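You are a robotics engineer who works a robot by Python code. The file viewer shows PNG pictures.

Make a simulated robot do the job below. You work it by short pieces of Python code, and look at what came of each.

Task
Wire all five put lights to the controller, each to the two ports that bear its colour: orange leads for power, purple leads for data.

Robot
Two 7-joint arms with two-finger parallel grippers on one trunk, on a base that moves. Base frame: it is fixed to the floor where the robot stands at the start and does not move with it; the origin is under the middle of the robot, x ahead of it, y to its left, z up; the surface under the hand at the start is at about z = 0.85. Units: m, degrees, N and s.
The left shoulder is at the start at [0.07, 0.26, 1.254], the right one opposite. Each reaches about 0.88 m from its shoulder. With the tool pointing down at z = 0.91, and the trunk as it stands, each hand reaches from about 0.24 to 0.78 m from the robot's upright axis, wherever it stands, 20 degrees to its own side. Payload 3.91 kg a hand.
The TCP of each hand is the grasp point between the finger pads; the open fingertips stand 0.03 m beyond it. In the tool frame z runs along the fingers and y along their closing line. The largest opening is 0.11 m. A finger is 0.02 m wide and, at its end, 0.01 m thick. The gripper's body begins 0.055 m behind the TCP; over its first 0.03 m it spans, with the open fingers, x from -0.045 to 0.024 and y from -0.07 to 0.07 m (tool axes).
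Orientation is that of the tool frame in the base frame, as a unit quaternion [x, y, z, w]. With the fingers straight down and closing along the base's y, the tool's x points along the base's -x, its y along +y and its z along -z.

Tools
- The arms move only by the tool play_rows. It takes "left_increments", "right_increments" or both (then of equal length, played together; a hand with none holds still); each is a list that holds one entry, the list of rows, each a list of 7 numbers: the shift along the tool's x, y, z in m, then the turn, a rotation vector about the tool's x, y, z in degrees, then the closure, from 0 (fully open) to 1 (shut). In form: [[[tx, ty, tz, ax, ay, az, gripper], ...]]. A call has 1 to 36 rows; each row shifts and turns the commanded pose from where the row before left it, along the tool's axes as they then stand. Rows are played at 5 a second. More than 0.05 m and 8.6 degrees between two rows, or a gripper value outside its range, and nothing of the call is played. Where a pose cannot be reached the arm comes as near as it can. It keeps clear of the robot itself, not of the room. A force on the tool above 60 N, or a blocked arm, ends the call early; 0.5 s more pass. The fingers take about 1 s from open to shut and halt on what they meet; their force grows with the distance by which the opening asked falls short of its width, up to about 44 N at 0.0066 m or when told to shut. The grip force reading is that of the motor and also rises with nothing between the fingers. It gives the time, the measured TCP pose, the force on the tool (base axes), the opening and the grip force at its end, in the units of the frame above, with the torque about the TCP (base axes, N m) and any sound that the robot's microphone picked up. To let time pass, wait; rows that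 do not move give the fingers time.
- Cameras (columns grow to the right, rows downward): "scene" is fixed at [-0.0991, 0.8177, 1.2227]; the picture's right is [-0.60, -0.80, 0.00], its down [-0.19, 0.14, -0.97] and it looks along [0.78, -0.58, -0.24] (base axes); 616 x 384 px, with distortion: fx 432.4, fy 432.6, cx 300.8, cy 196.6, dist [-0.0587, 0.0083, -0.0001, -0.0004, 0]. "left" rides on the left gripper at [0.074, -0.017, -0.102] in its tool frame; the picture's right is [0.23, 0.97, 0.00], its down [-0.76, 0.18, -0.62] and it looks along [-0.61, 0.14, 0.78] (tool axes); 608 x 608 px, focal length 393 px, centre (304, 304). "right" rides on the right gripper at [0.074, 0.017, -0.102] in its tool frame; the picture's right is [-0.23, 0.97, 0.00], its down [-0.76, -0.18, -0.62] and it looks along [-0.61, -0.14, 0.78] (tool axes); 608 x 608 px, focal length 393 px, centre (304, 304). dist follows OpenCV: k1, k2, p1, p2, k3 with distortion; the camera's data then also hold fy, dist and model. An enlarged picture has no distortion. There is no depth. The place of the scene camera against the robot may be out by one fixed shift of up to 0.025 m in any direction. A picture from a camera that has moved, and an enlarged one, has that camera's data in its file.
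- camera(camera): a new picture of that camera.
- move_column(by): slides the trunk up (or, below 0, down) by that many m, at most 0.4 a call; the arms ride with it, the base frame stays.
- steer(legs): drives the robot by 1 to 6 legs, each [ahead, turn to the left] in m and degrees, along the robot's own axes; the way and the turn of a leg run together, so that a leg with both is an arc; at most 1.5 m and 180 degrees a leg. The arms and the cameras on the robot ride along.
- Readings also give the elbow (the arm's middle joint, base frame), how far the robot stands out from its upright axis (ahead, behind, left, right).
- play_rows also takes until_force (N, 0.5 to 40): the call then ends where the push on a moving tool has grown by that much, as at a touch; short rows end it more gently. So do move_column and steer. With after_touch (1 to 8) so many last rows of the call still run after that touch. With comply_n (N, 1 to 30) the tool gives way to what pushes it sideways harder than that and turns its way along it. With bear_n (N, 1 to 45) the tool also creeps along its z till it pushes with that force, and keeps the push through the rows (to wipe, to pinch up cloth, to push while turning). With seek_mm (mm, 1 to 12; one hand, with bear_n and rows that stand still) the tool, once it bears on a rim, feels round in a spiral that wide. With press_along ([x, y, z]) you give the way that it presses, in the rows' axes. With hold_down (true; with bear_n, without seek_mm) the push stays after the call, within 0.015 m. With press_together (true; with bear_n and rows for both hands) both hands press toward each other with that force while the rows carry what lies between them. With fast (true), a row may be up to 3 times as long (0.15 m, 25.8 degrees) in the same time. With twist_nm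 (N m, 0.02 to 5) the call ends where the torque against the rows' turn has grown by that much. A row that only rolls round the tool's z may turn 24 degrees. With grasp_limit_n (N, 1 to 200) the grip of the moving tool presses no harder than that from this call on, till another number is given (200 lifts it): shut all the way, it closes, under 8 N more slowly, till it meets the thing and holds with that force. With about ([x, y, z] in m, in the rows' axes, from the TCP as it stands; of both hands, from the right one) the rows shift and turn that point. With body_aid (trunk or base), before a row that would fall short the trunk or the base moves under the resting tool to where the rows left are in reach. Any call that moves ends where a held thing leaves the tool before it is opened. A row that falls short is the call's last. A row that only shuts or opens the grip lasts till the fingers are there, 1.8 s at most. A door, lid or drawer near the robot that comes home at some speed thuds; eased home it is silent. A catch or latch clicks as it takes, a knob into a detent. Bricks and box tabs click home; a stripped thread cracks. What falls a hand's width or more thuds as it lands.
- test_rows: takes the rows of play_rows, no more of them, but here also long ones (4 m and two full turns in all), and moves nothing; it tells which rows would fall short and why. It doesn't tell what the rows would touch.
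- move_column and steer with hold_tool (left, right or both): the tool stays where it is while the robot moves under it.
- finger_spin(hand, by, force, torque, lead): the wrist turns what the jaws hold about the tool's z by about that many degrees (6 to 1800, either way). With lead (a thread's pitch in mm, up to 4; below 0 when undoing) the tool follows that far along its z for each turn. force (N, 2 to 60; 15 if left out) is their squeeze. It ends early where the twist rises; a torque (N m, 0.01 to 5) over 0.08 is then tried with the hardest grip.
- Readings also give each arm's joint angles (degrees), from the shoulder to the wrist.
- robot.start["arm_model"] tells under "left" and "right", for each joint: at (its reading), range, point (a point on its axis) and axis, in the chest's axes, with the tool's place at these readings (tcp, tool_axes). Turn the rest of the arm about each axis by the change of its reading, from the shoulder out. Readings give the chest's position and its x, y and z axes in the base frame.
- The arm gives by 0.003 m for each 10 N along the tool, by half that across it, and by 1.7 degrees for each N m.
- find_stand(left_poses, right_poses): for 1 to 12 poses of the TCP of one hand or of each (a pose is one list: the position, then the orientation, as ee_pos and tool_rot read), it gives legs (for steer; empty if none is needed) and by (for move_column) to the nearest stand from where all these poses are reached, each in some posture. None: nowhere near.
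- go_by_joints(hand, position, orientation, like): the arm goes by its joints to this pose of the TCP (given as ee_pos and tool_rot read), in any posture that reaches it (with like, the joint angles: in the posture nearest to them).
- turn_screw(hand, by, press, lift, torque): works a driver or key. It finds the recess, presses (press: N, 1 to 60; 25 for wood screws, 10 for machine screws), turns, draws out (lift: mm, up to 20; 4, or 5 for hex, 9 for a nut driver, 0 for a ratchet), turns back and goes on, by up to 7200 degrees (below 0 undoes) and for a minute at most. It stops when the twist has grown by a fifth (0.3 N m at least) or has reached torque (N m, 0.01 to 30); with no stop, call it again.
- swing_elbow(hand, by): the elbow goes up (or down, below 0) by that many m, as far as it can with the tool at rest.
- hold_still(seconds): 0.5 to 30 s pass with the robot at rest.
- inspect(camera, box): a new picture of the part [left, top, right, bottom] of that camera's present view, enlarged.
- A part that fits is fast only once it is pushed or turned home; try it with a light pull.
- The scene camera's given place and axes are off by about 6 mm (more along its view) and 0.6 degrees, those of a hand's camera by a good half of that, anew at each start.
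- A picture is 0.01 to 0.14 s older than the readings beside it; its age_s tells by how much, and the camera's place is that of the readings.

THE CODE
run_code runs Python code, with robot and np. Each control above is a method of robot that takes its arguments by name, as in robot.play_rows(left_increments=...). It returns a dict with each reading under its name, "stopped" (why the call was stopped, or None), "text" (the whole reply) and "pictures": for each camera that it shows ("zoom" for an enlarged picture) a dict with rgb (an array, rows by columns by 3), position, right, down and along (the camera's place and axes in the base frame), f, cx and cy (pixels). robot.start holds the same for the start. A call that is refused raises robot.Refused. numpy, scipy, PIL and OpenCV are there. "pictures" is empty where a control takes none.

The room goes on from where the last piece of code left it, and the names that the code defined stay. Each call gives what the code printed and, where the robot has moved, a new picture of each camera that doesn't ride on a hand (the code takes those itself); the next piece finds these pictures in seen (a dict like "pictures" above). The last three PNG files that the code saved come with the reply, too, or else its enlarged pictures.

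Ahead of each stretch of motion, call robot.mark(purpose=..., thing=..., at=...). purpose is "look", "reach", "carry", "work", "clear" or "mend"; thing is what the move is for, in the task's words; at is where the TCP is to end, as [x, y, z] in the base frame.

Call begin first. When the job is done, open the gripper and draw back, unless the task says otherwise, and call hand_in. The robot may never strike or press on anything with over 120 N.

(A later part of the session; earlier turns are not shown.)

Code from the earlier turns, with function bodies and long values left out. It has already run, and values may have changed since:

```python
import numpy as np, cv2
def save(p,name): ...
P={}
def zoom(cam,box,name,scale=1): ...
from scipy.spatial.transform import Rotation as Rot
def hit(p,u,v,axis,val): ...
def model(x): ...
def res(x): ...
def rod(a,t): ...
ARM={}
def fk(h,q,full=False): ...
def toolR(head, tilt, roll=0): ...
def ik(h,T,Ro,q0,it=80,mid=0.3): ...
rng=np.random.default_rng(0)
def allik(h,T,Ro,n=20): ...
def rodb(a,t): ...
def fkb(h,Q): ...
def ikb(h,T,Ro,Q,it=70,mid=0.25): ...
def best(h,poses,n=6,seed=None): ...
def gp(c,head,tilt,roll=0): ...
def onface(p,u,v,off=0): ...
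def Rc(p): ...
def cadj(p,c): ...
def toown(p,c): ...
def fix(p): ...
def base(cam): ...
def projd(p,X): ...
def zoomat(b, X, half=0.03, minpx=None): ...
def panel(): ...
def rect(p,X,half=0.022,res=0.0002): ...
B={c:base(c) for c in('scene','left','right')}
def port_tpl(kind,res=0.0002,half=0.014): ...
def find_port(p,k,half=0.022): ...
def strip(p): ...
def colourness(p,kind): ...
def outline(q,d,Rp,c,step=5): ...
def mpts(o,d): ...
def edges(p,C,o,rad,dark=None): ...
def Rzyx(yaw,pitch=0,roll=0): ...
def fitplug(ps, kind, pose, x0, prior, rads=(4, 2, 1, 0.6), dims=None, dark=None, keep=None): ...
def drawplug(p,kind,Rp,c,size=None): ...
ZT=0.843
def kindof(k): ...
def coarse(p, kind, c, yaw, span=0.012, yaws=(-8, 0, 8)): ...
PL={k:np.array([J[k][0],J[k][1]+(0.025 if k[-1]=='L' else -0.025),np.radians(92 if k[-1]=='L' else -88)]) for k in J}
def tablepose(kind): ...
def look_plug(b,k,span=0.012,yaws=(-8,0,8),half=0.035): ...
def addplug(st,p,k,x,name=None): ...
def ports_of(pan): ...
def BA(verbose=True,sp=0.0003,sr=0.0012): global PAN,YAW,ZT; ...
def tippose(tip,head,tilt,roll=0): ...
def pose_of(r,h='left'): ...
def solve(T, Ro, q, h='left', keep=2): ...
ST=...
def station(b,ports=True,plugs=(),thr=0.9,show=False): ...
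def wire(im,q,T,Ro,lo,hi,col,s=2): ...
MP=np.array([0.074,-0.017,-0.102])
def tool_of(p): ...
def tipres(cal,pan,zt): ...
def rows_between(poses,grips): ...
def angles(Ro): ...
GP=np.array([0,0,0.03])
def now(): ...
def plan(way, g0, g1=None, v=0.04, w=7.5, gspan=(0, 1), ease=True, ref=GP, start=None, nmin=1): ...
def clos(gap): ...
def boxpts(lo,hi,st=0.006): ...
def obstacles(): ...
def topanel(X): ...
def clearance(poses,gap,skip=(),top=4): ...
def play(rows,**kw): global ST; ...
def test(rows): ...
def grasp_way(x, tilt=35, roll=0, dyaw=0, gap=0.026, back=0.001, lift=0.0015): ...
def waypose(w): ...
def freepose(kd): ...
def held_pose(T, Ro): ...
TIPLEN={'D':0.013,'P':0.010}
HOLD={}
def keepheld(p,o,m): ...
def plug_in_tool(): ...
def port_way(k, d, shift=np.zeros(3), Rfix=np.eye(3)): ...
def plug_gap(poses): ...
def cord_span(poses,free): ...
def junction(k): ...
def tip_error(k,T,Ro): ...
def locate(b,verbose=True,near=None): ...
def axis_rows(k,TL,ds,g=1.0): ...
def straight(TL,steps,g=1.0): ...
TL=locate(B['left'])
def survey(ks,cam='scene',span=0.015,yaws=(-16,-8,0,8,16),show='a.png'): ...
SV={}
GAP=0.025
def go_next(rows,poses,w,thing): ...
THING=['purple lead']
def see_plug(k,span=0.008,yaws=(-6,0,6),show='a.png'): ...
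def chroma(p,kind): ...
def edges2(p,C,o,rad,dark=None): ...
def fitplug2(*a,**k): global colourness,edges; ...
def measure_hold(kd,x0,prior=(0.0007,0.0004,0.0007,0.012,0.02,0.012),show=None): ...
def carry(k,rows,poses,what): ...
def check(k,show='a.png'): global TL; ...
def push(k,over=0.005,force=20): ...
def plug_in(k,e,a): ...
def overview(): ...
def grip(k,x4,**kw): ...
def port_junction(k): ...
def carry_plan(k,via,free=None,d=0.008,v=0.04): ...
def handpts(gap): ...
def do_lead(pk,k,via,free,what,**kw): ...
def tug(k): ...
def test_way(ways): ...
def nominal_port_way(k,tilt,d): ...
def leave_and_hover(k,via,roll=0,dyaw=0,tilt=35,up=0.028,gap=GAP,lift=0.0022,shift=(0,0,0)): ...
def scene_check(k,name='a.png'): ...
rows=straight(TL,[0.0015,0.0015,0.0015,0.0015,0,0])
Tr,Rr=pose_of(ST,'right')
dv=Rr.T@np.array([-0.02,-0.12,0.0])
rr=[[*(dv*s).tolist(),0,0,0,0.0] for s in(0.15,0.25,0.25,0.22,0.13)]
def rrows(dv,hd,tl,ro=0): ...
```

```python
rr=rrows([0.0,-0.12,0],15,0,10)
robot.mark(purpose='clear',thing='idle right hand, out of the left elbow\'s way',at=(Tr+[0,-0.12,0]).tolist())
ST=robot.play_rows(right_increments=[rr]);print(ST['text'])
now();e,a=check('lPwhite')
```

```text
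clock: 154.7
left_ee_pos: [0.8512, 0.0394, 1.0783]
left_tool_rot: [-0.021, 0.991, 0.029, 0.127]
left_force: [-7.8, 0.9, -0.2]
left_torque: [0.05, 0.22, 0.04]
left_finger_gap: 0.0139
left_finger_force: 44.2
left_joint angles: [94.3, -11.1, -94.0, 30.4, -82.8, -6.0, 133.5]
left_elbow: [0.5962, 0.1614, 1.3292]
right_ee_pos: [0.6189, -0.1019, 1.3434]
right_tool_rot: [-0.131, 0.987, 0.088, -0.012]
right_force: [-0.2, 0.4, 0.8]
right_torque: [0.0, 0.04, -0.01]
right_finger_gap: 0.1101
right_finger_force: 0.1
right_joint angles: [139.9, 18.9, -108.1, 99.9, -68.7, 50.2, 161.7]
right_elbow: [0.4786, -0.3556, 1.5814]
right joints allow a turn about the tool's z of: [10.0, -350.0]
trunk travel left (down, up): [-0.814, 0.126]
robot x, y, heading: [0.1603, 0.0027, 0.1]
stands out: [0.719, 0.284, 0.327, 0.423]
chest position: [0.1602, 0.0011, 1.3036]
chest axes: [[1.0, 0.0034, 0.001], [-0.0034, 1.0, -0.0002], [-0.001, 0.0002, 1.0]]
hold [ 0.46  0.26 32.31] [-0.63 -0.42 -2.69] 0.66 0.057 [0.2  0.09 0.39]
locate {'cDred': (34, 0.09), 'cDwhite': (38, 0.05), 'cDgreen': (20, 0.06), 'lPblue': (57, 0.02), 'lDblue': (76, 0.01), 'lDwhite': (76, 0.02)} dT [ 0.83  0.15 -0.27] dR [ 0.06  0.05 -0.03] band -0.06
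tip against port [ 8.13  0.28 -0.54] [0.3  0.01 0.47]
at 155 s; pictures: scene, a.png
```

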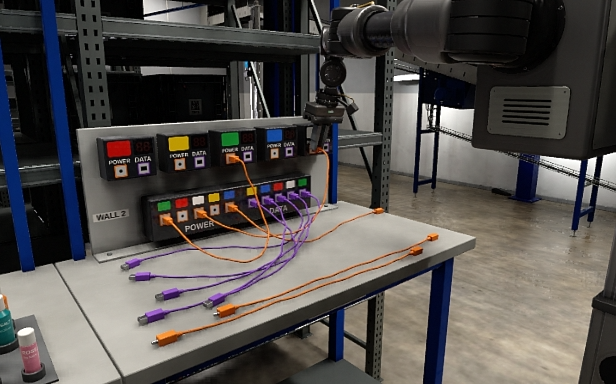

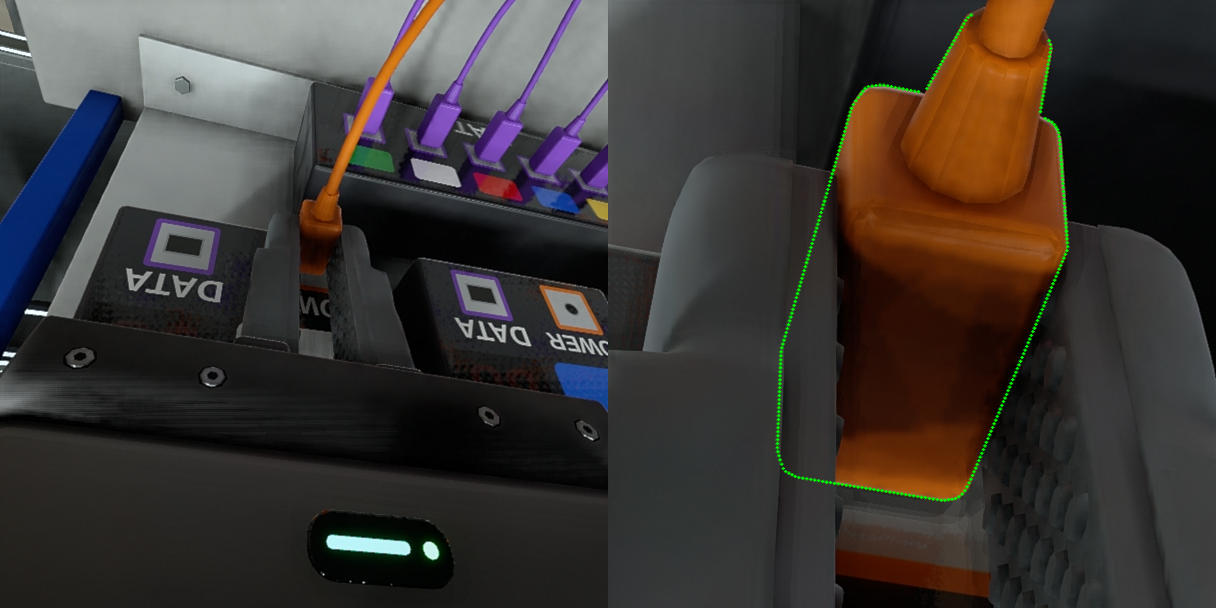

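```python
robot.mark(purpose='work',thing=THING[0],at=waypose(port_way('lPwhite',-0.0095))[0].tolist())
rows=straight(TL,[0.0015,0.0015,0.0012,0,0]);print(test(rows))
play(rows,until_force=12);e,a=check('lPwhite')
if 'snap' in ST['text']: ok=tug('lPwhite')
```

```text
every row is in reach
t 155.9 stop None tip [0.8606 0.0415 1.0485] [ 2.7 14.3  3. ] F [-14.2, 2.1, -0.6] gap 0.0139 44.0 q [ 94. -13. -96.  25. -82.  -4. 130.] ee-cam [-0.6  0.8 -0.7]
  | left joints allow a turn about the tool's z of: [340.0, -50.0]
  | heard: snap
hold [ 0.44  0.28 32.38] [-0.64 -0.5  -2.57] 0.66 0.06 [0.2  0.09 0.39]
locate {'cDred': (36, 0.11), 'cDwhite': (36, 0.04), 'cDgreen': (19, 0.09), 'lPblue': (57, 0.03), 'lDblue': (76, 0.01), 'lDwhite': (76, 0.02)} dT [1.05 0.77 1.13] dR [ 0.04  0.04 -0.02] band -0.07
tip against port [10.12  0.3  -0.66] [0.47 0.29 0.4 ]
t 156.8 stop None tip [0.8606 0.0412 1.0481] [ 2.8 15.3  2.9] F [2.6, 2.4, 0.9] gap 0.0139 44.2 q [ 94. -10. -93.  33. -83.  -8. 135.] ee-cam [ 0.2  0.5 -1.1]
  | left joints allow a turn about the tool's z of: [340.0, -40.0]
hold [ 0.41  0.3  32.45] [-0.57 -0.55 -2.5 ] 0.66 0.06 [0.21 0.09 0.4 ]
locate {'cDred': (37, 0.1), 'cDwhite': (37, 0.04), 'cDgreen': (21, 0.06), 'lPblue': (57, 0.02), 'lDblue': (76, 0.02), 'lDwhite': (76, 0.03)} dT [0.99 1.11 1.14] dR [ 0.05 -0.01 -0.02] band -0.06
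tip against port [10.2   0.35 -0.58] [ 0.46 -0.8   0.5 ]
pull 2.7 N; depth 10.1 -> 10.2 holds
at 157 s; pictures: scene, a.png
```

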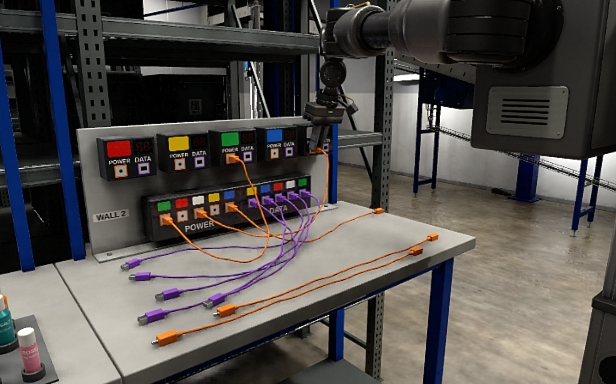

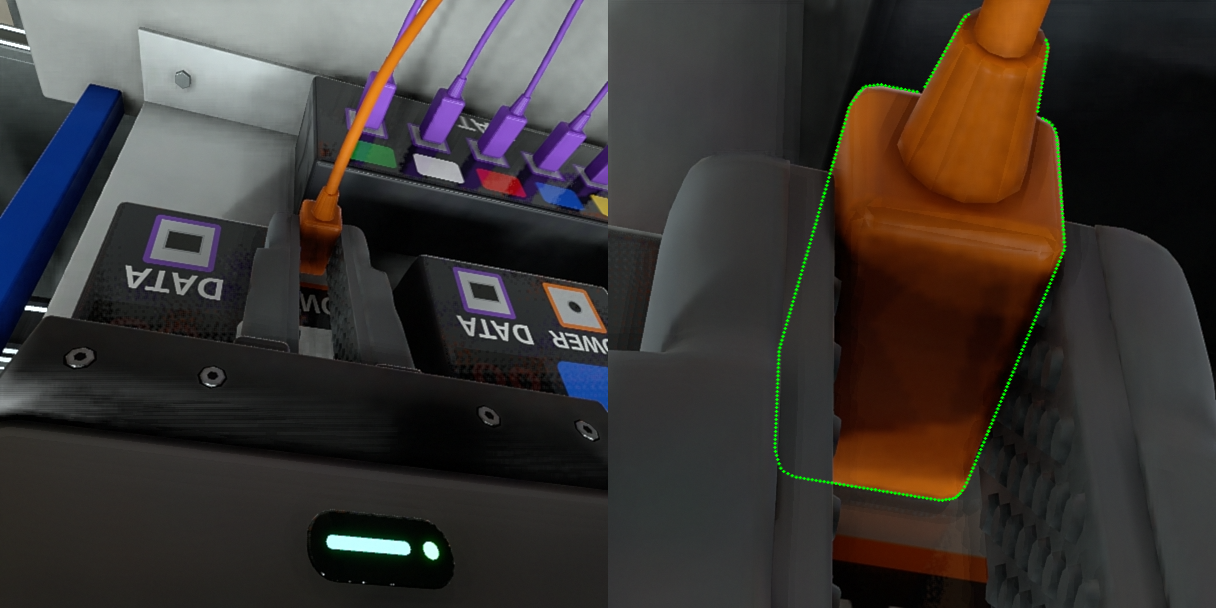

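```python
PL['8R']=SV['8R']-[0.002,0,0]
def push(k,over=0.006,force=20):
    full=TIPLEN[HOLD['kd']];d0=-tip_error(k,*TL)[0][0]
    ds=list(np.linspace(d0,0.002,3)[1:])+list(np.linspace(0.002,-full-over,int(np.ceil((full+over+0.002)/0.0025))+1)[1:])
    rows,poses=axis_rows(k,TL,ds);rows+=[[0,0,0,0,0,0,1.0]]*2
    t=test(rows)
    if t!='every row is in reach': print(t);return tip_error(k,*TL)
    robot.mark(purpose='work',thing=THING[0],at=waypose(port_way(k,-full))[0].tolist())
    play(rows,until_force=force);return check(k)
for tl in(28,32,35):
    rows,poses,w=leave_and_hover('8R',[[0.785,-0.04,1.06,-15,20,1],[0.765,-0.125,0.96,-68,tl,0]],dyaw=8,tilt=tl)
    print(tl,clearance([waypose(w)],GAP,skip=('table',)),test_way([[0.78,-0.04,1.06,-15,20,1],[0.765,-0.125,0.96,-68,tl,0],w]))
```

```text
15 [('body', 'lPwhite', 32.4, 11), ('finger', 'lPwhite', 41.7, 0), ('shank', 'lPwhite', 61.0, 0), ('body', 'light4', 63.6, 10)] every row is in reach
28 [('body', 'lPwhite', 27.4, 0), ('body', 'light4', 66.6, 0), ('body', 'ctrl', 86.2, 0), ('body', 'light3', 91.2, 0)] every row is in reach
16 [('body', 'lPwhite', 27.1, 12), ('finger', 'lPwhite', 36.3, 0), ('shank', 'lPwhite', 58.2, 0), ('finger', 'light4', 62.8, 0)] every row is in reach
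32 [('body', 'lPwhite', 27.0, 0), ('body', 'light4', 66.6, 0), ('body', 'ctrl', 79.0, 0), ('body', 'light3', 82.3, 0)] every row is in reach
16 [('body', 'lPwhite', 27.1, 12), ('finger', 'lPwhite', 36.9, 0), ('shank', 'lPwhite', 58.5, 0), ('finger', 'light4', 63.2, 0)] every row is in reach
35 [('body', 'lPwhite', 27.1, 0), ('body', 'light4', 66.7, 0), ('body', 'ctrl', 74.3, 0), ('body', 'light3', 77.1, 0)] every row is in reach
at 157 s; pictures: scene
```

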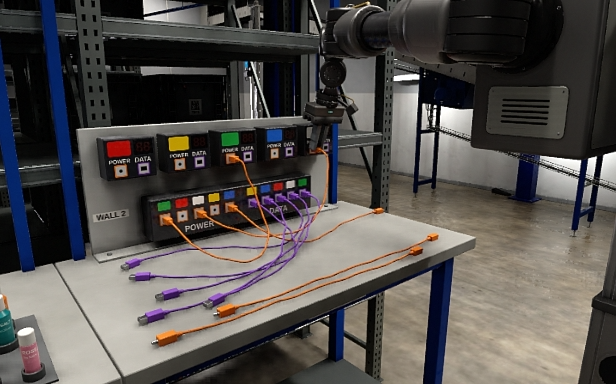

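```python
rows,poses,w=leave_and_hover('8R',[[0.785,-0.04,1.06,-15,20,1],[0.765,-0.125,0.96,-68,28,0]],dyaw=8,tilt=28)
go_next(rows,poses,w,'orange lead');print(ST['left_elbow'])
x4,inf=see_plug('8R')
```

```text
15 [('body', 'lPwhite', 32.4, 11), ('finger', 'lPwhite', 41.7, 0), ('shank', 'lPwhite', 61.0, 0), ('body', 'light4', 63.6, 10)] every row is in reach
t 160.9 stop None tip [ 0.7685 -0.1334  0.8847] [-88.4  28.   -0.3] F [0.0, 0.5, -0.1] gap 0.025 0.0 q [  80.  -12. -115.   43.  -41.   22.   68.] ee-cam [ 0.1 -0.5 -1.7]
  | left joints allow a turn about the tool's z of: [270.0, -180.0]
[0.587, 0.1547, 1.2267]
8R [ 0.7691 -0.1323] -95.9 dz -0.2 off [-0.2 -2.4] 0.95 0.027
at 161 s; pictures: scene, a.png
```

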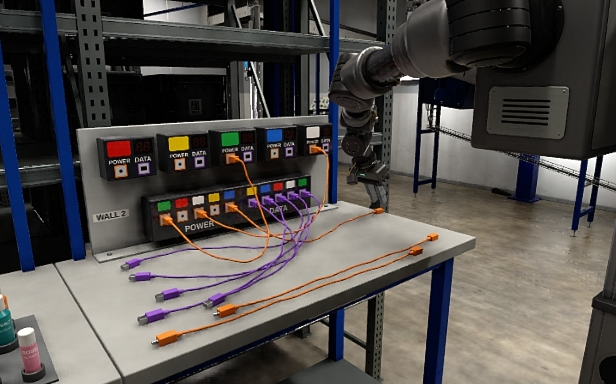

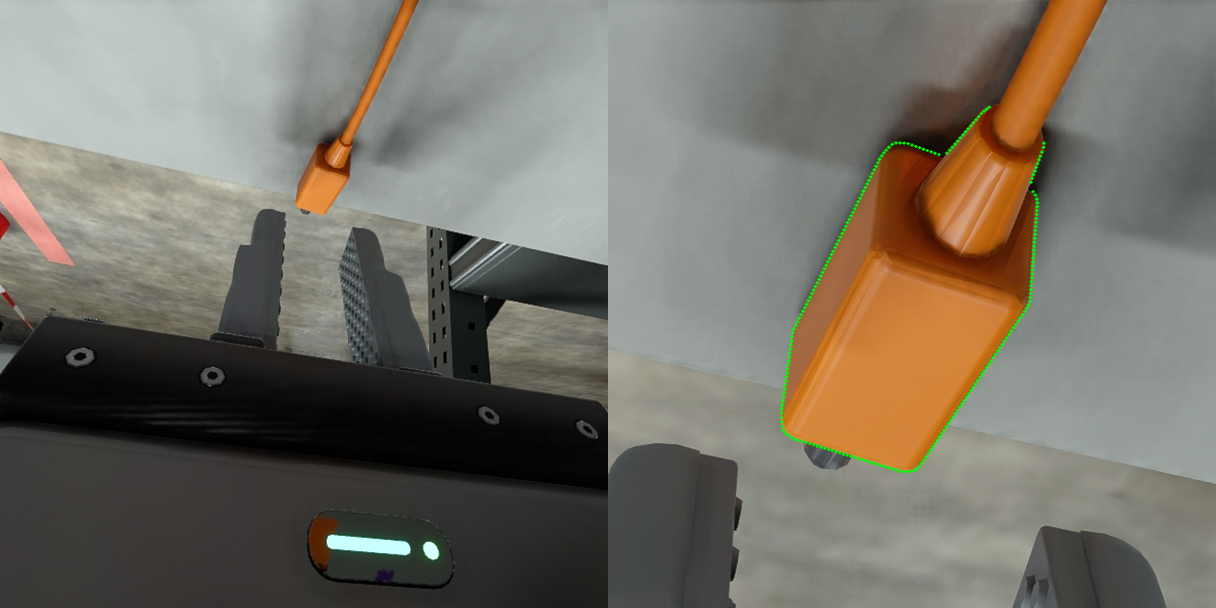

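```python
ok=do_lead('8R','lPblue',[[0.755,-0.118,0.905,-72,28,0],[0.705,-0.02,1.0,-30,28,0],[0.735,0.125,1.052,-8,28,0]],'cPblue','orange lead, power port of the blue light',dyaw=7,tilt=28)
overview()
```

```text
t 162.8 stop None tip [ 0.767  -0.1331  0.8557] [-88.6  27.9   0.3] F [0.2, -0.1, -0.1] gap 0.0138 44.1 q [  77.  -14. -117.   38.  -39.   24.   66.] ee-cam [ 0.5  0.4 -1.1]
  | left joints allow a turn about the tool's z of: [270.0, -130.0]
elbow [0.5814, 0.143, 1.2103]
expect [ 1.748   0.2    29.9513]
hold [ 0.11  0.28 30.54] [ 0.43 -0.01 -0.17] 0.64 0.03 [0.32 0.14 0.61]
16 [('finger', 'light3', 22.2, 16), ('body', 'lPwhite', 29.3, 0), ('shank', 'light3', 35.9, 16), ('finger', 'light2', 43.5, 16)] tip gap 8.0 span 0.437 every row is in reach
t 166.6 stop None tip [0.8404 0.1784 1.0465] [ 1.1 27.6  0.2] F [-0.6, -0.3, -0.7] gap 0.0138 43.6 q [  99.   22. -105.   87.  -68.  -16.  155.] ee-cam [-0.2 -1.2 -0.9]
  | left joints allow a turn about the tool's z of: [340.0, -20.0]
hold [ 0.08  0.33 30.95] [ 0.15 -0.09 -0.19] 0.65 0.045 [0.27 0.12 0.52]
locate {'cPblue': (39, 0.06), 'cDyellow': (33, 0.07), 'cDblue': (20, 0.1), 'cDred': (46, 0.15), 'cDwhite': (45, 0.02), 'cDgreen': (39, 0.04), 'lPgreen': (46, 0.02), 'lDgreen': (76, 0.02), 'lPblue': (18, 0.01), 'lDblue': (76, 0.02)} dT [0.27 0.69 0.72] dR [0.07 0.02 0.05] band -0.04
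tip against port [-6.53  2.27 -1.54] [ 0.04  0.32 -0.4 ]
t 169.1 stop None tip [0.8577 0.1771 1.0484] [ 1.5 27.4 -0.1] F [-9.5, 0.2, -0.6] gap 0.0138 43.3 q [  99.   20. -105.   81.  -67.  -14.  152.] ee-cam [ 0.6  0.2 -0.7]
  | left joints allow a turn about the tool's z of: [340.0, -30.0]
  | heard: snap
hold [-0.02  0.36 31.12] [ 0.1  -0.25 -0.23] 0.64 0.043 [0.24 0.1  0.45]
locate {'cPblue': (40, 0.05), 'cDyellow': (32, 0.08), 'cDblue': (33, 0.11), 'cDred': (45, 0.14), 'cDwhite': (43, 0.04), 'cDgreen': (24, 0.03), 'lPgreen': (26, 0.02), 'lDgreen': (76, 0.01), 'lPblue': (11, 0.01), 'lDblue': (76, 0.02)} dT [-0.24  0.35  0.03] dR [0.06 0.02 0.  ] band -0.06
tip against port [10.31  0.22 -0.41] [-0.28  0.36 -0.07]
t 170.0 stop None tip [0.8574 0.1756 1.0477] [ 1.7 28.2 -0.2] F [2.9, 1.1, 1.1] gap 0.0138 43.0 q [  99.   21. -105.   83.  -67.  -16.  153.] ee-cam [-0.   1.5 -1. ]
  | left joints allow a turn about the tool's z of: [340.0, -20.0]
hold [-0.08  0.4  31.22] [ 0.12 -0.32 -0.25] 0.63 0.041 [0.23 0.1  0.44]
locate {'cPblue': (39, 0.05), 'cDyellow': (33, 0.08), 'cDblue': (41, 0.08), 'cDred': (44, 0.12), 'cDwhite': (45, 0.04), 'cDgreen': (24, 0.04), 'lPgreen': (44, 0.02), 'lDgreen': (76, 0.03), 'lPblue': (11, 0.01), 'lDblue': (76, 0.02)} dT [-0.    1.77  0.52] dR [0.14 0.06 0.  ] band -0.06
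tip against port [10.39  0.27 -0.35] [-0.34 -0.49  0.09]
pull 2.9 N; depth 10.3 -> 10.4 holds
b (385, 616, 3) 724.4 361.4 79.0
at 170 s; pictures: scene, a.png, r.png, b.png
```

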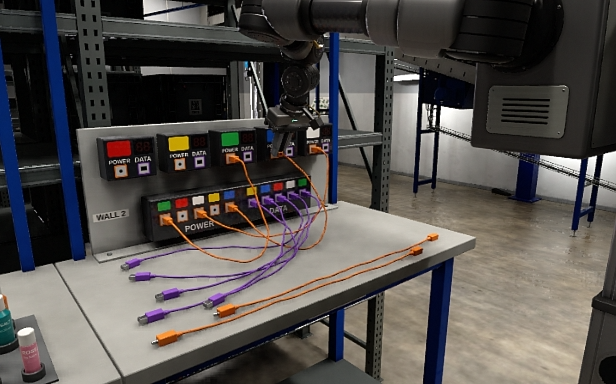

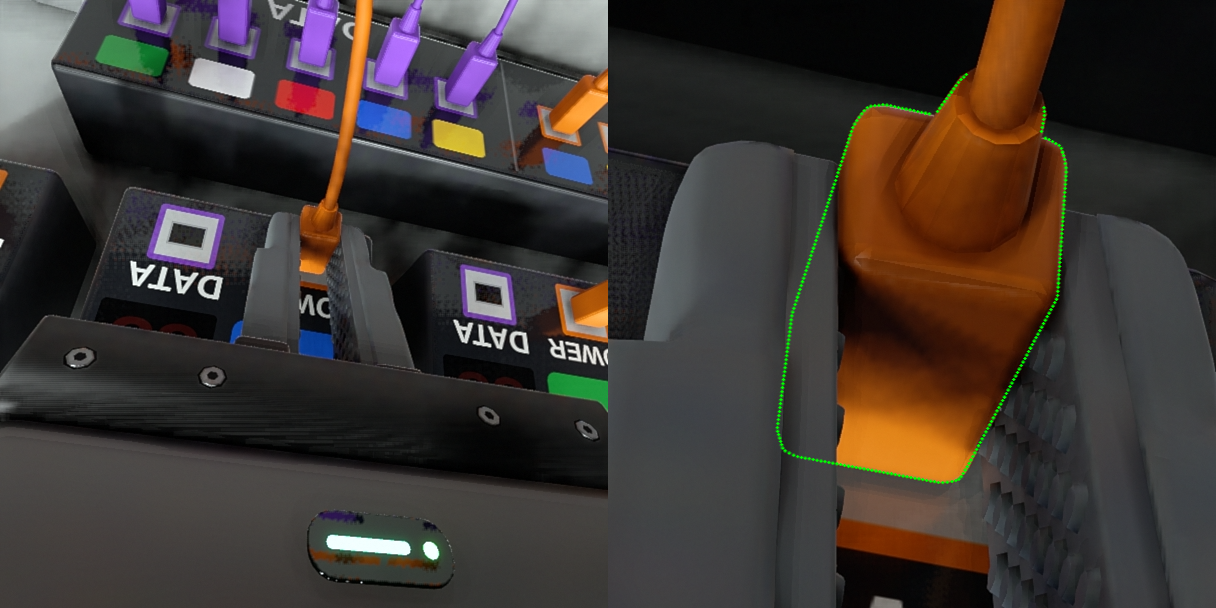

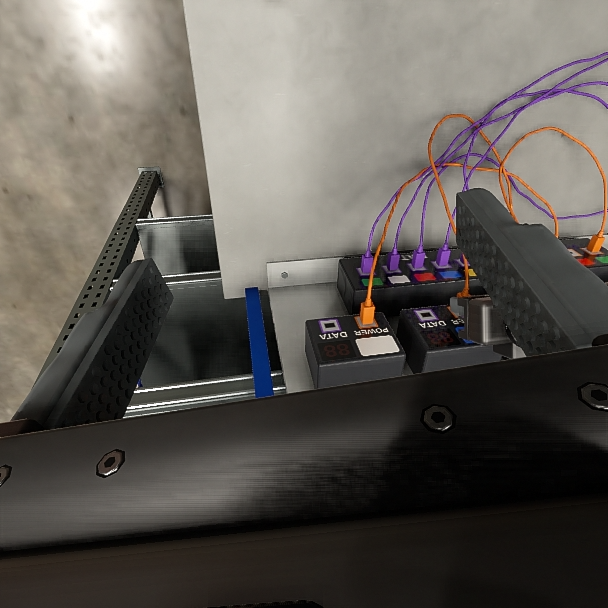

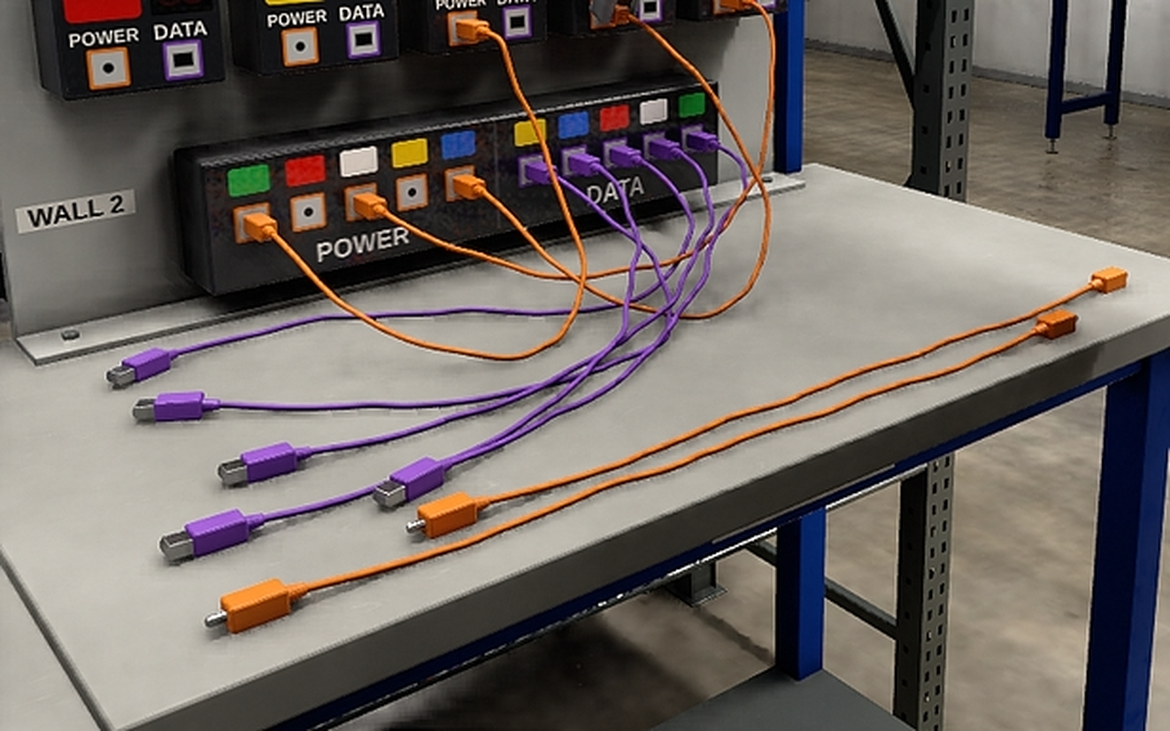

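```python
S=fix(B['scene'])
def guess(u,v,hd):  # from the overview picture
    p=P['b'];p['cam']='scene';X=hit(fix(p),u/1.9,v/1.9,2,ZT+0.007);return np.array([X[0],X[1],np.radians(hd)])
PL['3L']=guess(419,476,108);PL['5L']=guess(218,531,95);PL['4L']=guess(269,462,90);PL['7L']=guess(180,406,70);PL['10L']=guess(151,363,110)
survey(['3L','5L','4L'],show='a.png');survey(['7L','10L','2L'],show='c.png')
for k in('3L','5L','4L','7L','10L'): PL[k]=SV[k]
zoom('scene',[180,270,270,326],'b',1.6)
for bz in(1.3035,1.35,1.39,1.42):
    ps=[waypose(grasp_way(PL[k],tl,0,dy)) for k,tl,dy in(('3L',35,0),('3L',25,0),('5L',35,0),('4L',35,0),('2L',35,0),('1L',35,0),('7L',35,0),('10L',15,-15),('2R',35,0),('1R',35,0))]+[waypose(nominal_port_way(k,tl,0.013)) for k,tl in(('cPred',35),('cPyellow',35),('lDwhite',35),('lDblue',35),('lDgreen',35),('lDred',15),('lPred',35))]
    m,Q=best('left',[(T_-[0.161,0.002,bz],R_) for T_,R_ in ps],n=24);print(bz,m.round())
print(Q.round())
```

```text
3L [0.5466 0.5217] 106.5 moved [-3.5  2.9] 0.8 0.022
5L [0.5561 0.6293] 89.8 moved [-2.   1.2] 0.86 0.041
4L [0.6168 0.5794] 87.4 moved [-1.   0.6] 0.82 0.091
7L [0.7251 0.5956] 60.3 moved [-1.4  0.8] 0.99 0.109
10L [0.8071 0.5918] 112.6 moved [-1.8  3.4] 0.8 0.066
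2L [0.5006 0.5272] 91.8 moved [ 0.6 -0.4] 0.91 0.164
b (385, 616, 3) 2915.3 823.0 -495.5
1.3035 [ 7. 12. 16. 13.  9. 20. 38. 20. 33. 19. 37. 32. 13. 15. 22. 20. 26.]
1.35 [ 10.  11.  23.  20.  11.  24.  46. -16.  40.  27.  38.  37.  14.  21.  24.  22.  30.]
1.39 [ 12.  16.  30.  27.  17.  31.  50. -33.  40.  34.  45.  46.  18.  24.  28.  25.  36.]
1.42 [ 14.  19.  38.  36.  22.  38.  56. -46.  40.  40.  49.  49.  19.  28.  30.  31.  44.]
[[   4.   32.  -18.   88.    8. -101.  111.]
 [  66.   48. -117.   84.  -65.  -26. -122.]
 [   3.   26.   -1.   79.   45.  -77.   46.]
 [  11.   25.  -14.   73.   48.  -79.   49.]
 [  -9.   37.  -16.  100.    3.  -93.  109.]
 [ -10.   25.    6.   90.   43.  -77.   46.]
 [  25.   39.  -28.   61.  -20.  -59.   98.]
 [  58.   23.   -3.    2.    2.  -57.   79.]
 [  38.   17.  -84.   92.  -40.  -29.   44.]
 [  29.   33.  -74.  104.  -44.  -28.   35.]
 [  46.   43.  -57.   62.  -35.  -26.   80.]
 [  50.   39.  -66.   69.  -35.  -33.   91.]
 [  54.   -4.  -48.   62.  -45.  -75.   91.]
 [  40.    5.  -24.   81.  -41.  -82.   66.]
 [  34.    9.   -1.   85.  -54.  -80.   56.]
 [  54.   25.   21.   42.  -52.  -84.   22.]
 [  73.   58.  -87.   61.  -40.   -4.   92.]]
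at 170 s; pictures: a.png, c.png, b.png
```

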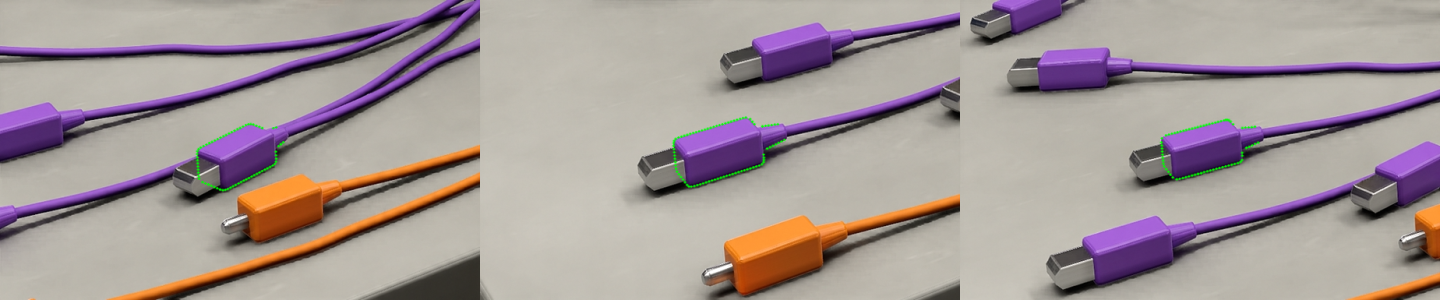

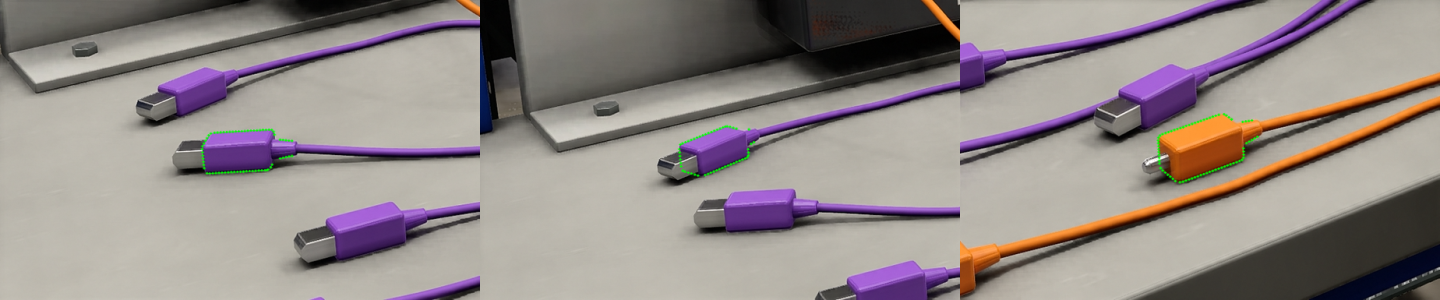

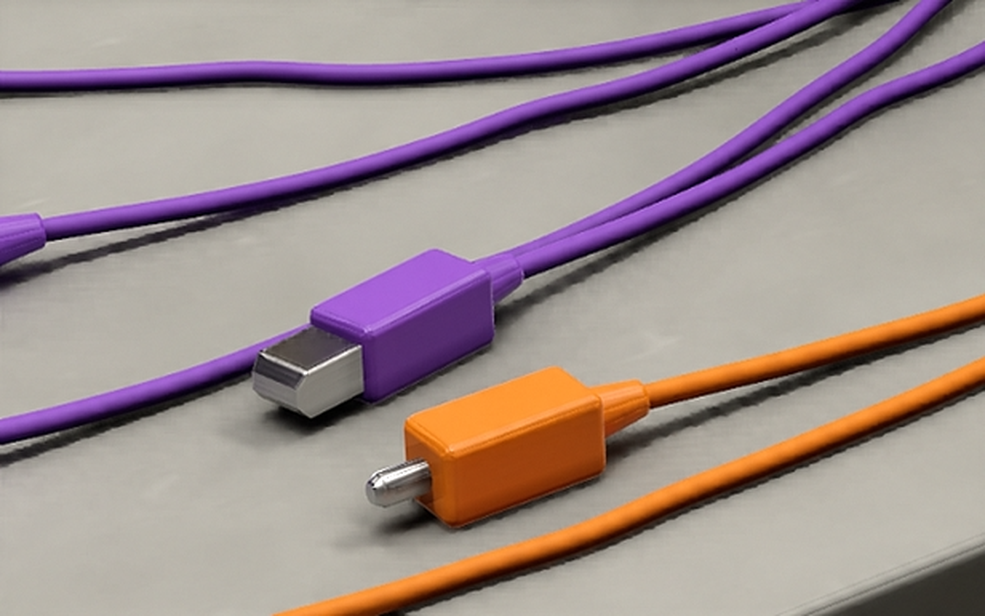

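```python
rows,poses,w=leave_and_hover('3L',[[0.74,0.25,1.085,10,32,0],[0.60,0.42,1.02,60,35,0],[0.552,0.51,0.93,98,35,0]],dyaw=-5,lift=0.0048)
r2_,p2_=plan([w],clos(GAP),start=poses[-1]);print(test(rows+r2_))
```

```text
19 [('finger', 'lPblue', 53.5, 0), ('finger', 'light3', 82.1, 0), ('shank', 'lPblue', 83.5, 0), ('finger', 'light2', 84.6, 0)] left hand would fall short: row 5, 6, 7, 8, 9, 10, 11, 12, 13, 14, 15, 16, 17 (row 5: joint 5, 7 at its end (1 is at the shoulder); short by 0.036 m and 4.0 degrees; the last pose is in reach with the trunk moved by 0.05 m; with body_aid the robot looks for a place from which the rows are in reach)
left hand would fall short: row 5, 6, 7, 8, 9, 10, 11, 12, 13, 14, 15, 16, 17 (row 5: joint 5, 7 at its end (1 is at the shoulder); short by 0.036 m and 4.0 degrees; the last pose is in reach with the trunk moved by -0.05 m; with body_aid the robot looks for a place from which the rows are in reach)
at 170 s; pictures: scene
```

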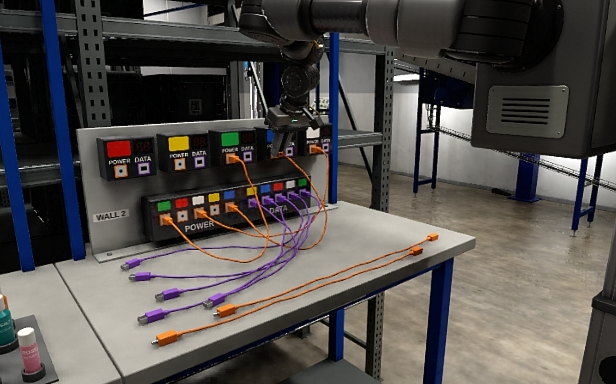

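```python
T,Ro=now();qn=np.array(ST['left_joint angles']);CH=np.array([0.161,0.002,1.3035])
tip=T+Ro@GP;w1=np.r_[tip-0.035*Ro[:,2]+[-0.02,0,0],angles(Ro)]
qa,e,m=solve(*waypose(w1),qn);print(qa.round(),e,m)
CH=np.array([0.161,0.002,1.4185])
for tgt in([0.552,0.51,0.95,100,35,0],[0.56,0.49,0.97,90,35,0]):
    qb,e,m=solve(*waypose(np.array(tgt,float)),[4,32,-18,95,8,-101,111]);print(qb.round(),e,m)
    for s in np.linspace(0,1,9):
        t,r,pts,_=fk('left',qa+(qb-qa)*s,True);print('  ',round(s,2),(t+CH+r@GP).round(3),angles(r).round(),'cam',(t+CH+r@MP).round(2),'wrist',(pts[5]+CH).round(2),'elbow',(pts[3]+CH).round(2))
```

```text
[ 104.   23. -105.   93.  -71.  -15.  161.] 4.113893651674633e-11 10.524552898402646
[   4.   37.  -18.  106.   12. -114.  103.] 1.1551817766582642e-09 0.6163804901149916
   0.0 [0.821 0.175 1.194] [ 2. 28. -0.] cam [0.69 0.15 1.27] wrist [0.72 0.17 1.39] elbow [0.58 0.38 1.5 ]
   0.12 [0.833 0.105 1.165] [ -4.  36. -12.] cam [0.7  0.11 1.23] wrist [0.71 0.15 1.34] elbow [0.59 0.39 1.42]
   0.25 [0.846 0.075 1.157] [ -3.  44. -22.] cam [0.7  0.08 1.2 ] wrist [0.7  0.14 1.3 ] elbow [0.58 0.4  1.35]
   0.38 [0.861 0.094 1.149] [  5.  49. -30.] cam [0.71 0.08 1.18] wrist [0.69 0.15 1.27] elbow [0.55 0.41 1.29]
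   0.5 [0.864 0.157 1.126] [ 21.  49. -34.] cam [0.72 0.11 1.16] wrist [0.68 0.17 1.24] elbow [0.51 0.43 1.23]
   0.62 [0.84  0.25  1.083] [ 42.  45. -33.] cam [0.73 0.16 1.13] wrist [0.67 0.21 1.21] elbow [0.47 0.44 1.18]
   0.75 [0.777 0.352 1.029] [ 63.  39. -26.] cam [0.71 0.23 1.09] wrist [0.65 0.26 1.18] elbow [0.41 0.45 1.14]
   0.88 [0.677 0.443 0.98 ] [ 82.  36. -14.] cam [0.66 0.31 1.05] wrist [0.62 0.32 1.15] elbow [0.35 0.47 1.12]
   1.0 [0.552 0.51  0.95 ] [100.  35.   0.] cam [0.59 0.38 1.02] wrist [0.57 0.39 1.13] elbow [0.28 0.48 1.11]
[   3.   37.  -18.  113.    7. -114.  100.] 2.5327649403361534e-11 0.6615190492170058
   0.0 [0.821 0.175 1.194] [ 2. 28. -0.] cam [0.69 0.15 1.27] wrist [0.72 0.17 1.39] elbow [0.58 0.38 1.5 ]
   0.12 [0.828 0.105 1.163] [ -5.  35. -11.] cam [0.69 0.11 1.23] wrist [0.7  0.15 1.34] elbow [0.59 0.39 1.42]
   0.25 [0.836 0.071 1.154] [ -5.  44. -21.] cam [0.69 0.08 1.2 ] wrist [0.69 0.14 1.3 ] elbow [0.58 0.4  1.35]
   0.38 [0.846 0.084 1.147] [  2.  50. -28.] cam [0.7  0.08 1.18] wrist [0.68 0.15 1.27] elbow [0.55 0.41 1.29]
   0.5 [0.848 0.141 1.129] [ 16.  51. -32.] cam [0.7  0.1  1.16] wrist [0.66 0.17 1.25] elbow [0.51 0.43 1.23]
   0.62 [0.826 0.228 1.092] [ 35.  47. -31.] cam [0.7  0.15 1.13] wrist [0.65 0.2  1.22] elbow [0.46 0.44 1.18]
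   0.75 [0.77  0.328 1.044] [ 55.  41. -25.] cam [0.68 0.21 1.1 ] wrist [0.63 0.25 1.19] elbow [0.41 0.46 1.14]
   0.88 [0.678 0.42  0.998] [ 74.  37. -14.] cam [0.64 0.29 1.06] wrist [0.6  0.3  1.17] elbow [0.34 0.47 1.12]
   1.0 [0.56 0.49 0.97] [90. 35.  0.] cam [0.58 0.35 1.04] wrist [0.56 0.36 1.15] elbow [0.28 0.48 1.11]
at 170 s; pictures: none, as the robot has not moved
```

```python
w1=np.r_[tip-0.03*Ro[:,2]+[-0.012,0,0],angles(Ro)]
rows,poses=plan([w1],clos(GAP),v=0.025)
robot.mark(purpose='clear',thing=THING[0],at=poses[-1][0].tolist())
play([[0,0,0,0,0,0,clos(GAP)]]+rows)
robot.mark(purpose='reach',thing='purple lead',at=waypose(w)[0].tolist());THING[0]='purple lead'
ST=robot.move_column(by=0.11,hold_tool='left');print(ST['text'])
CH=np.array(ST['chest position'])
def hover_plan(k,via,roll=0,dyaw=0,tilt=35,up=0.028,gap=GAP,lift=0.0022,shift=(0,0,0),g0=GAP):
    w=grasp_way(PL[k],tilt,roll,dyaw,gap,back=0.0033,lift=lift)+np.r_[shift,0,0,0]
    rows,poses=plan(via+[w+[0,0,up,0,0,0]],clos(g0),clos(gap),v=0.045,w=8,gspan=(0.3,0.7));r2_,_=plan([w],clos(gap),start=poses[-1])
    print(len(rows),clearance(poses[2:],gap,skip=('table',),top=3),test(rows+r2_));return rows,poses,w
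for via in([[0.785,0.28,1.095,25,35,0],[0.73,0.45,1.04,72,35,0],[0.60,0.515,0.945,92,35,0]],[[0.77,0.29,1.09,22,35,0],[0.67,0.46,1.0,65,35,0],[0.57,0.52,0.92,92,35,0]]):
    rows,poses,w=hover_plan('3L',via,dyaw=-6,lift=0.0048)
```

```text
t 171.6 stop None tip [0.8309 0.1763 1.0742] [ 1.7 28.3 -0.1] F [-0.1, 0.0, -1.0] gap 0.0249 0.1 q [ 102.   23. -103.   91.  -71.  -16.  159.] ee-cam [-0.3  0.6 -0.5]
  | left joints allow a turn about the tool's z of: [340.0, -10.0]
clock: 173.8
left_ee_pos: [0.8166, 0.1775, 1.0995]
left_tool_rot: [-0.015, 0.97, 0.003, 0.243]
left_force: [-0.2, -0.5, 0.6]
left_torque: [-0.03, 0.01, -0.04]
left_finger_gap: 0.0249
left_finger_force: 0.0
left_joint angles: [91.1, 21.6, -107.5, 86.6, -61.3, -23.6, 154.4]
left_elbow: [0.5944, 0.3737, 1.4092]
right_ee_pos: [0.6213, -0.1023, 1.4524]
right_tool_rot: [-0.131, 0.987, 0.088, -0.013]
right_force: [-0.2, 0.6, -0.5]
right_torque: [-0.02, 0.0, -0.02]
right_finger_gap: 0.1101
right_finger_force: 0.0
right_joint angles: [140.5, 18.8, -108.6, 99.6, -68.4, 50.7, 161.5]
right_elbow: [0.4727, -0.3534, 1.6882]
trunk travel left (down, up): [-0.924, 0.016]
robot x, y, heading: [0.1603, 0.0027, 0.1]
stands out: [0.679, 0.284, 0.449, 0.423]
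chest position: [0.1621, 0.0014, 1.4116]
chest axes: [[1.0, 0.0034, -0.0002], [-0.0034, 1.0, 0.0], [0.0002, 0.0, 1.0]]
17 [('finger', 'lPblue', 39.5, 0), ('finger', 'light3', 48.3, 0), ('finger', 'light2', 52.9, 0)] left hand would fall short: row 3, 4, 5, 6, 7, 8, 9, 10 (row 3: joint 5, 7 at its end (1 is at the shoulder); short by 0.009 m and 2.0 degrees; another posture of the arm reaches the last pose; with body_aid the robot looks for a place from which the rows are in reach)
15 [('finger', 'lPblue', 44.8, 0), ('finger', 'light3', 54.9, 0), ('finger', 'light2', 57.4, 0)] left hand would fall short: row 3, 4, 5, 6, 7, 8, 9, 10, 11, 12, 13, 15 (row 3: joint 5, 7 at its end (1 is at the shoulder); short by 0.005 m and 1.0 degrees; another posture of the arm reaches the last pose; with body_aid the robot looks for a place from which the rows are in reach)
at 174 s; pictures: scene
```

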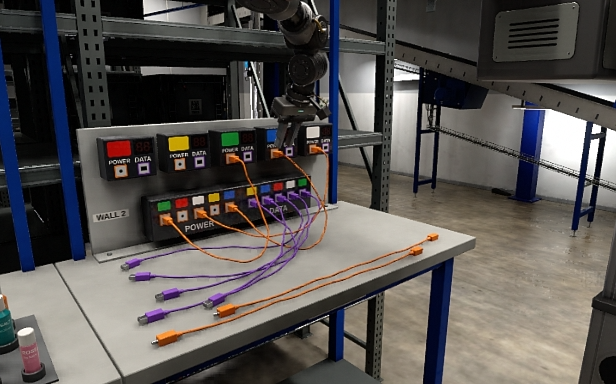

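```python
import itertools
start=now()
def try_paths(cands,w,g0,g1,up=0.028,maxn=6,**kw):
    good=[]
    for via in cands:
        rows,poses=plan(via+[w+[0,0,up,0,0,0]],g0,g1,v=0.045,w=8,gspan=(0.3,0.7),start=start);r2_,_=plan([w],g1,start=poses[-1])
        t=test((rows+r2_)[:36])
        if t=='every row is in reach': good.append((len(rows),via))
    good.sort(key=lambda g:g[0]);print(len(good),'of',len(cands))
    for g in good[:maxn]: print(g)
    return good
w=grasp_way(PL['3L'],35,0,-6,GAP,back=0.0033,lift=0.0048)
cands=[[[x1,y1,1.09,h1,t1,0],[x2,y2,z2,h2,35,0],[0.57,0.53,0.925,92,35,0]] for (x1,y1),h1,t1,(x2,y2,z2),h2 in itertools.product([(0.79,0.33),(0.79,0.42)],[0,12],[30,42],[(0.72,0.52,1.0),(0.68,0.52,0.97),(0.75,0.52,1.04)],[45,65])]
good=try_paths(cands,w,clos(GAP),clos(GAP),maxn=12)
```

```text
0 of 48
at 174 s; pictures: scene
```

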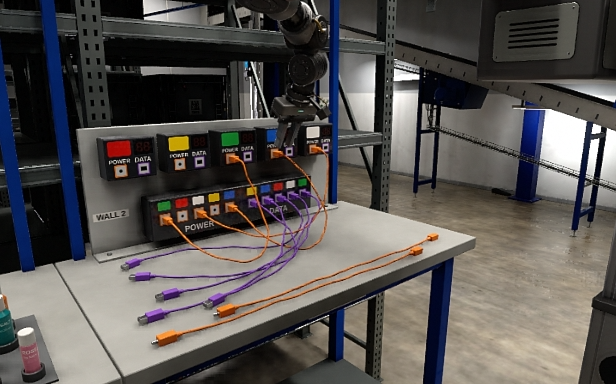

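```python
for via in cands[::5]:
    rows,poses=plan(via+[w+[0,0,0.028,0,0,0]],clos(GAP),v=0.045,w=8,start=start);print(via[:2],len(rows),test(rows)[28:150])
def family(way,n=80):
    T_,R_=waypose(np.array(way,float));lo,hi=ARM['left']['rg'].T
    Q=np.clip(np.array([40,25,-30,80,-20,-60,70])+rng.normal(size=(n,7))*np.array([25,15,55,20,45,30,70]),lo+5,hi-5)
    Q,e,m=ikb('left',np.tile(T_-CH,(n,1)),np.tile(R_,(n,1,1)),Q,mid=0.0);ok=e<1e-3;Q=Q[ok];m=m[ok];print(way);last=None
    for j in np.argsort(Q[:,2]):
        if last is None or np.abs(Q[j]-last).max()>22: last=Q[j];print('    ',Q[j].round(),round(m[j]))
for wy in([0.79,0.42,1.09,0,35,0],[0.75,0.52,1.04,45,35,0],[0.68,0.52,0.97,65,35,0],[0.57,0.53,0.925,92,35,0]): family(wy)
```

```text
[[0.79, 0.33, 1.09, 0, 30, 0], [0.72, 0.52, 1.0, 45, 35, 0]] 19 row 13, 14, 15, 16, 17 (row 13: joint 5, 7 at its end (1 is at the shoulder); short by 0.018 m and 6.0 degrees; another po
[[0.79, 0.33, 1.09, 0, 30, 0], [0.75, 0.52, 1.04, 65, 35, 0]] 20 row 12, 13, 14, 15, 16, 17, 18, 19 (row 12: joint 5, 7 at its end (1 is at the shoulder); short by 0.011 m and 7.0 degrees
[[0.79, 0.33, 1.09, 0, 42, 0], [0.75, 0.52, 1.04, 45, 35, 0]] 19 row 13, 14, 15, 16, 17, 18 (row 13: joint 5, 7 at its end (1 is at the shoulder); short by 0.03 m and 8.0 degrees; another
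[[0.79, 0.33, 1.09, 12, 30, 0], [0.68, 0.52, 0.97, 65, 35, 0]] 17 row 10, 11, 12, 13, 14, 15, 16 (row 10: joint 5, 7 at its end (1 is at the shoulder); short by 0.017 m and 5.0 degrees; an
[[0.79, 0.33, 1.09, 12, 42, 0], [0.68, 0.52, 0.97, 45, 35, 0]] 18 row 12, 13, 14, 15, 16 (row 12: joint 5, 7 at its end (1 is at the shoulder); short by 0.009 m and 4.0 degrees; another po
[[0.79, 0.42, 1.09, 0, 30, 0], [0.72, 0.52, 1.0, 65, 35, 0]] 21 row 14, 15, 16, 17, 18, 19, 21 (row 14: joint 5, 7 at its end (1 is at the shoulder); short by 0.007 m and 4.0 degrees; an
[[0.79, 0.42, 1.09, 0, 42, 0], [0.72, 0.52, 1.0, 45, 35, 0]] 20 row 14, 15, 16, 17, 18 (row 14: joint 5, 7 at its end (1 is at the shoulder); short by 0.016 m and 5.0 degrees; another po
[[0.79, 0.42, 1.09, 0, 42, 0], [0.75, 0.52, 1.04, 65, 35, 0]] 22 row 14, 15, 16, 17, 18, 19, 21 (row 14: joint 5, 7 at its end (1 is at the shoulder); short by 0.008 m and 7.0 degrees; an
[[0.79, 0.42, 1.09, 12, 30, 0], [0.75, 0.52, 1.04, 45, 35, 0]] 19 row 12, 13, 14, 15, 16, 17, 18 (row 12: joint 5, 7 at its end (1 is at the shoulder); short by 0.004 m and 1.0 degrees; an
[[0.79, 0.42, 1.09, 12, 42, 0], [0.68, 0.52, 0.97, 65, 35, 0]] 19 row 12, 13, 14, 15, 16, 17 (row 12: joint 5, 7 at its end (1 is at the shoulder); short by 0.006 m and 2.0 degrees; anothe
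[0.79, 0.42, 1.09, 0, 35, 0]
     [ 113.   49. -147.  102.  -25.  -19.  136.] 0
     [  99.   57. -121.  101.  -39.  -22.  127.] 26
     [ 75.  60. -82.  99. -55. -28. 118.] 29
     [ 59.  58. -58.  98. -65. -33. 113.] 19
     [ 47.  52. -35.  97. -75. -39. 107.] 9
     [  34.   17.   -6.   95.   84. -107.  -77.] 0
     [ 30.   2.  21. 102.  22. -99. -43.] 16
     [ 32.  -2.  31. 103.  -2. -99. -29.] 16
     [ 35.  -6.  42. 102. -29. -99. -14.] 16
     [  41.   -8.   54.   99.  -55. -101.    1.] 14
     [  47.   -9.   65.   96.  -78. -105.   14.] 6
     [  93.  -14.  109.   98.   67.  -34. -172.] 0
     [111.   1. 144. 101.  39. -22. 172.] 0
[0.75, 0.52, 1.04, 45, 35, 0]
     [  87.   54. -110.   93.  -63.  -38.  172.] 0
     [ 65.  56. -73.  91. -75. -48. 162.] 9
     [ 52.  53. -51.  90. -83. -55. 156.] 1
     [ 29.  28. -21.  89.  84. -94. -25.] 0
     [ 24.  27. -13.  95.  55. -93.  -2.] 22
     [ 20.  25.  -2.  98.  22. -92.  23.] 23
     [ 19.  24.   5.  98.  -1. -92.  38.] 23
     [ 20.  22.  11.  98. -24. -92.  55.] 23
     [ 23.  21.  17.  96. -48. -93.  72.] 22
     [ 28.  20.  21.  91. -76. -94.  94.] 8
     [ 43.  -6.  33.  89.  84. -56. -80.] 0
[0.68, 0.52, 0.97, 65, 35, 0]
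     [  95.   38. -147.   96.  -55.  -30. -144.] 0
     [  65.   51.  -89.   91.  -82.  -49. -162.] 2
     [  25.   38.  -45.   91.   84. -100.   17.] 0
     [ 18.  37. -32.  95.  58. -97.  34.] 18
     [ 13.  35. -19.  99.  27. -95.  55.] 20
     [ 11.  33. -11.  99.   4. -95.  70.] 20
     [ 11.  30.  -3.  99. -20. -95.  85.] 20
     [ 13.  27.   4.  97. -43. -96. 101.] 19
     [ 17.  24.  10.  94. -67. -97. 117.] 17
     [ 30.  -6.  25.  91.  84. -51. -52.] 0
     [ 39. -17.  49.  94.  69. -39. -62.] 6
[0.57, 0.53, 0.925, 92, 35, 0]
     [  87.   37. -147.   98.  -64.  -25. -111.] 0
     [  75.   47. -121.   96.  -81.  -34. -118.] 3
     [  26.   49.  -69.   95.   82. -115.   62.] 0
     [  13.   46.  -44.   99.   55. -109.   73.] 6
     [   6.   42.  -29.  102.   33. -106.   85.] 9
     [   2.   36.  -14.  103.    7. -105.   98.] 10
     [   1.   30.   -2.  102.  -18. -105.  110.] 10
     [   3.   24.    8.  101.  -41. -107.  122.] 8
     [   6.   18.   18.   98.  -64. -110.  133.] 5
     [ 27. -12.  38.  95.  84. -36. -38.] 0
     [ 86.  -7. 147. 103.  -2. -10. -80.] 0
at 174 s; pictures: scene
```

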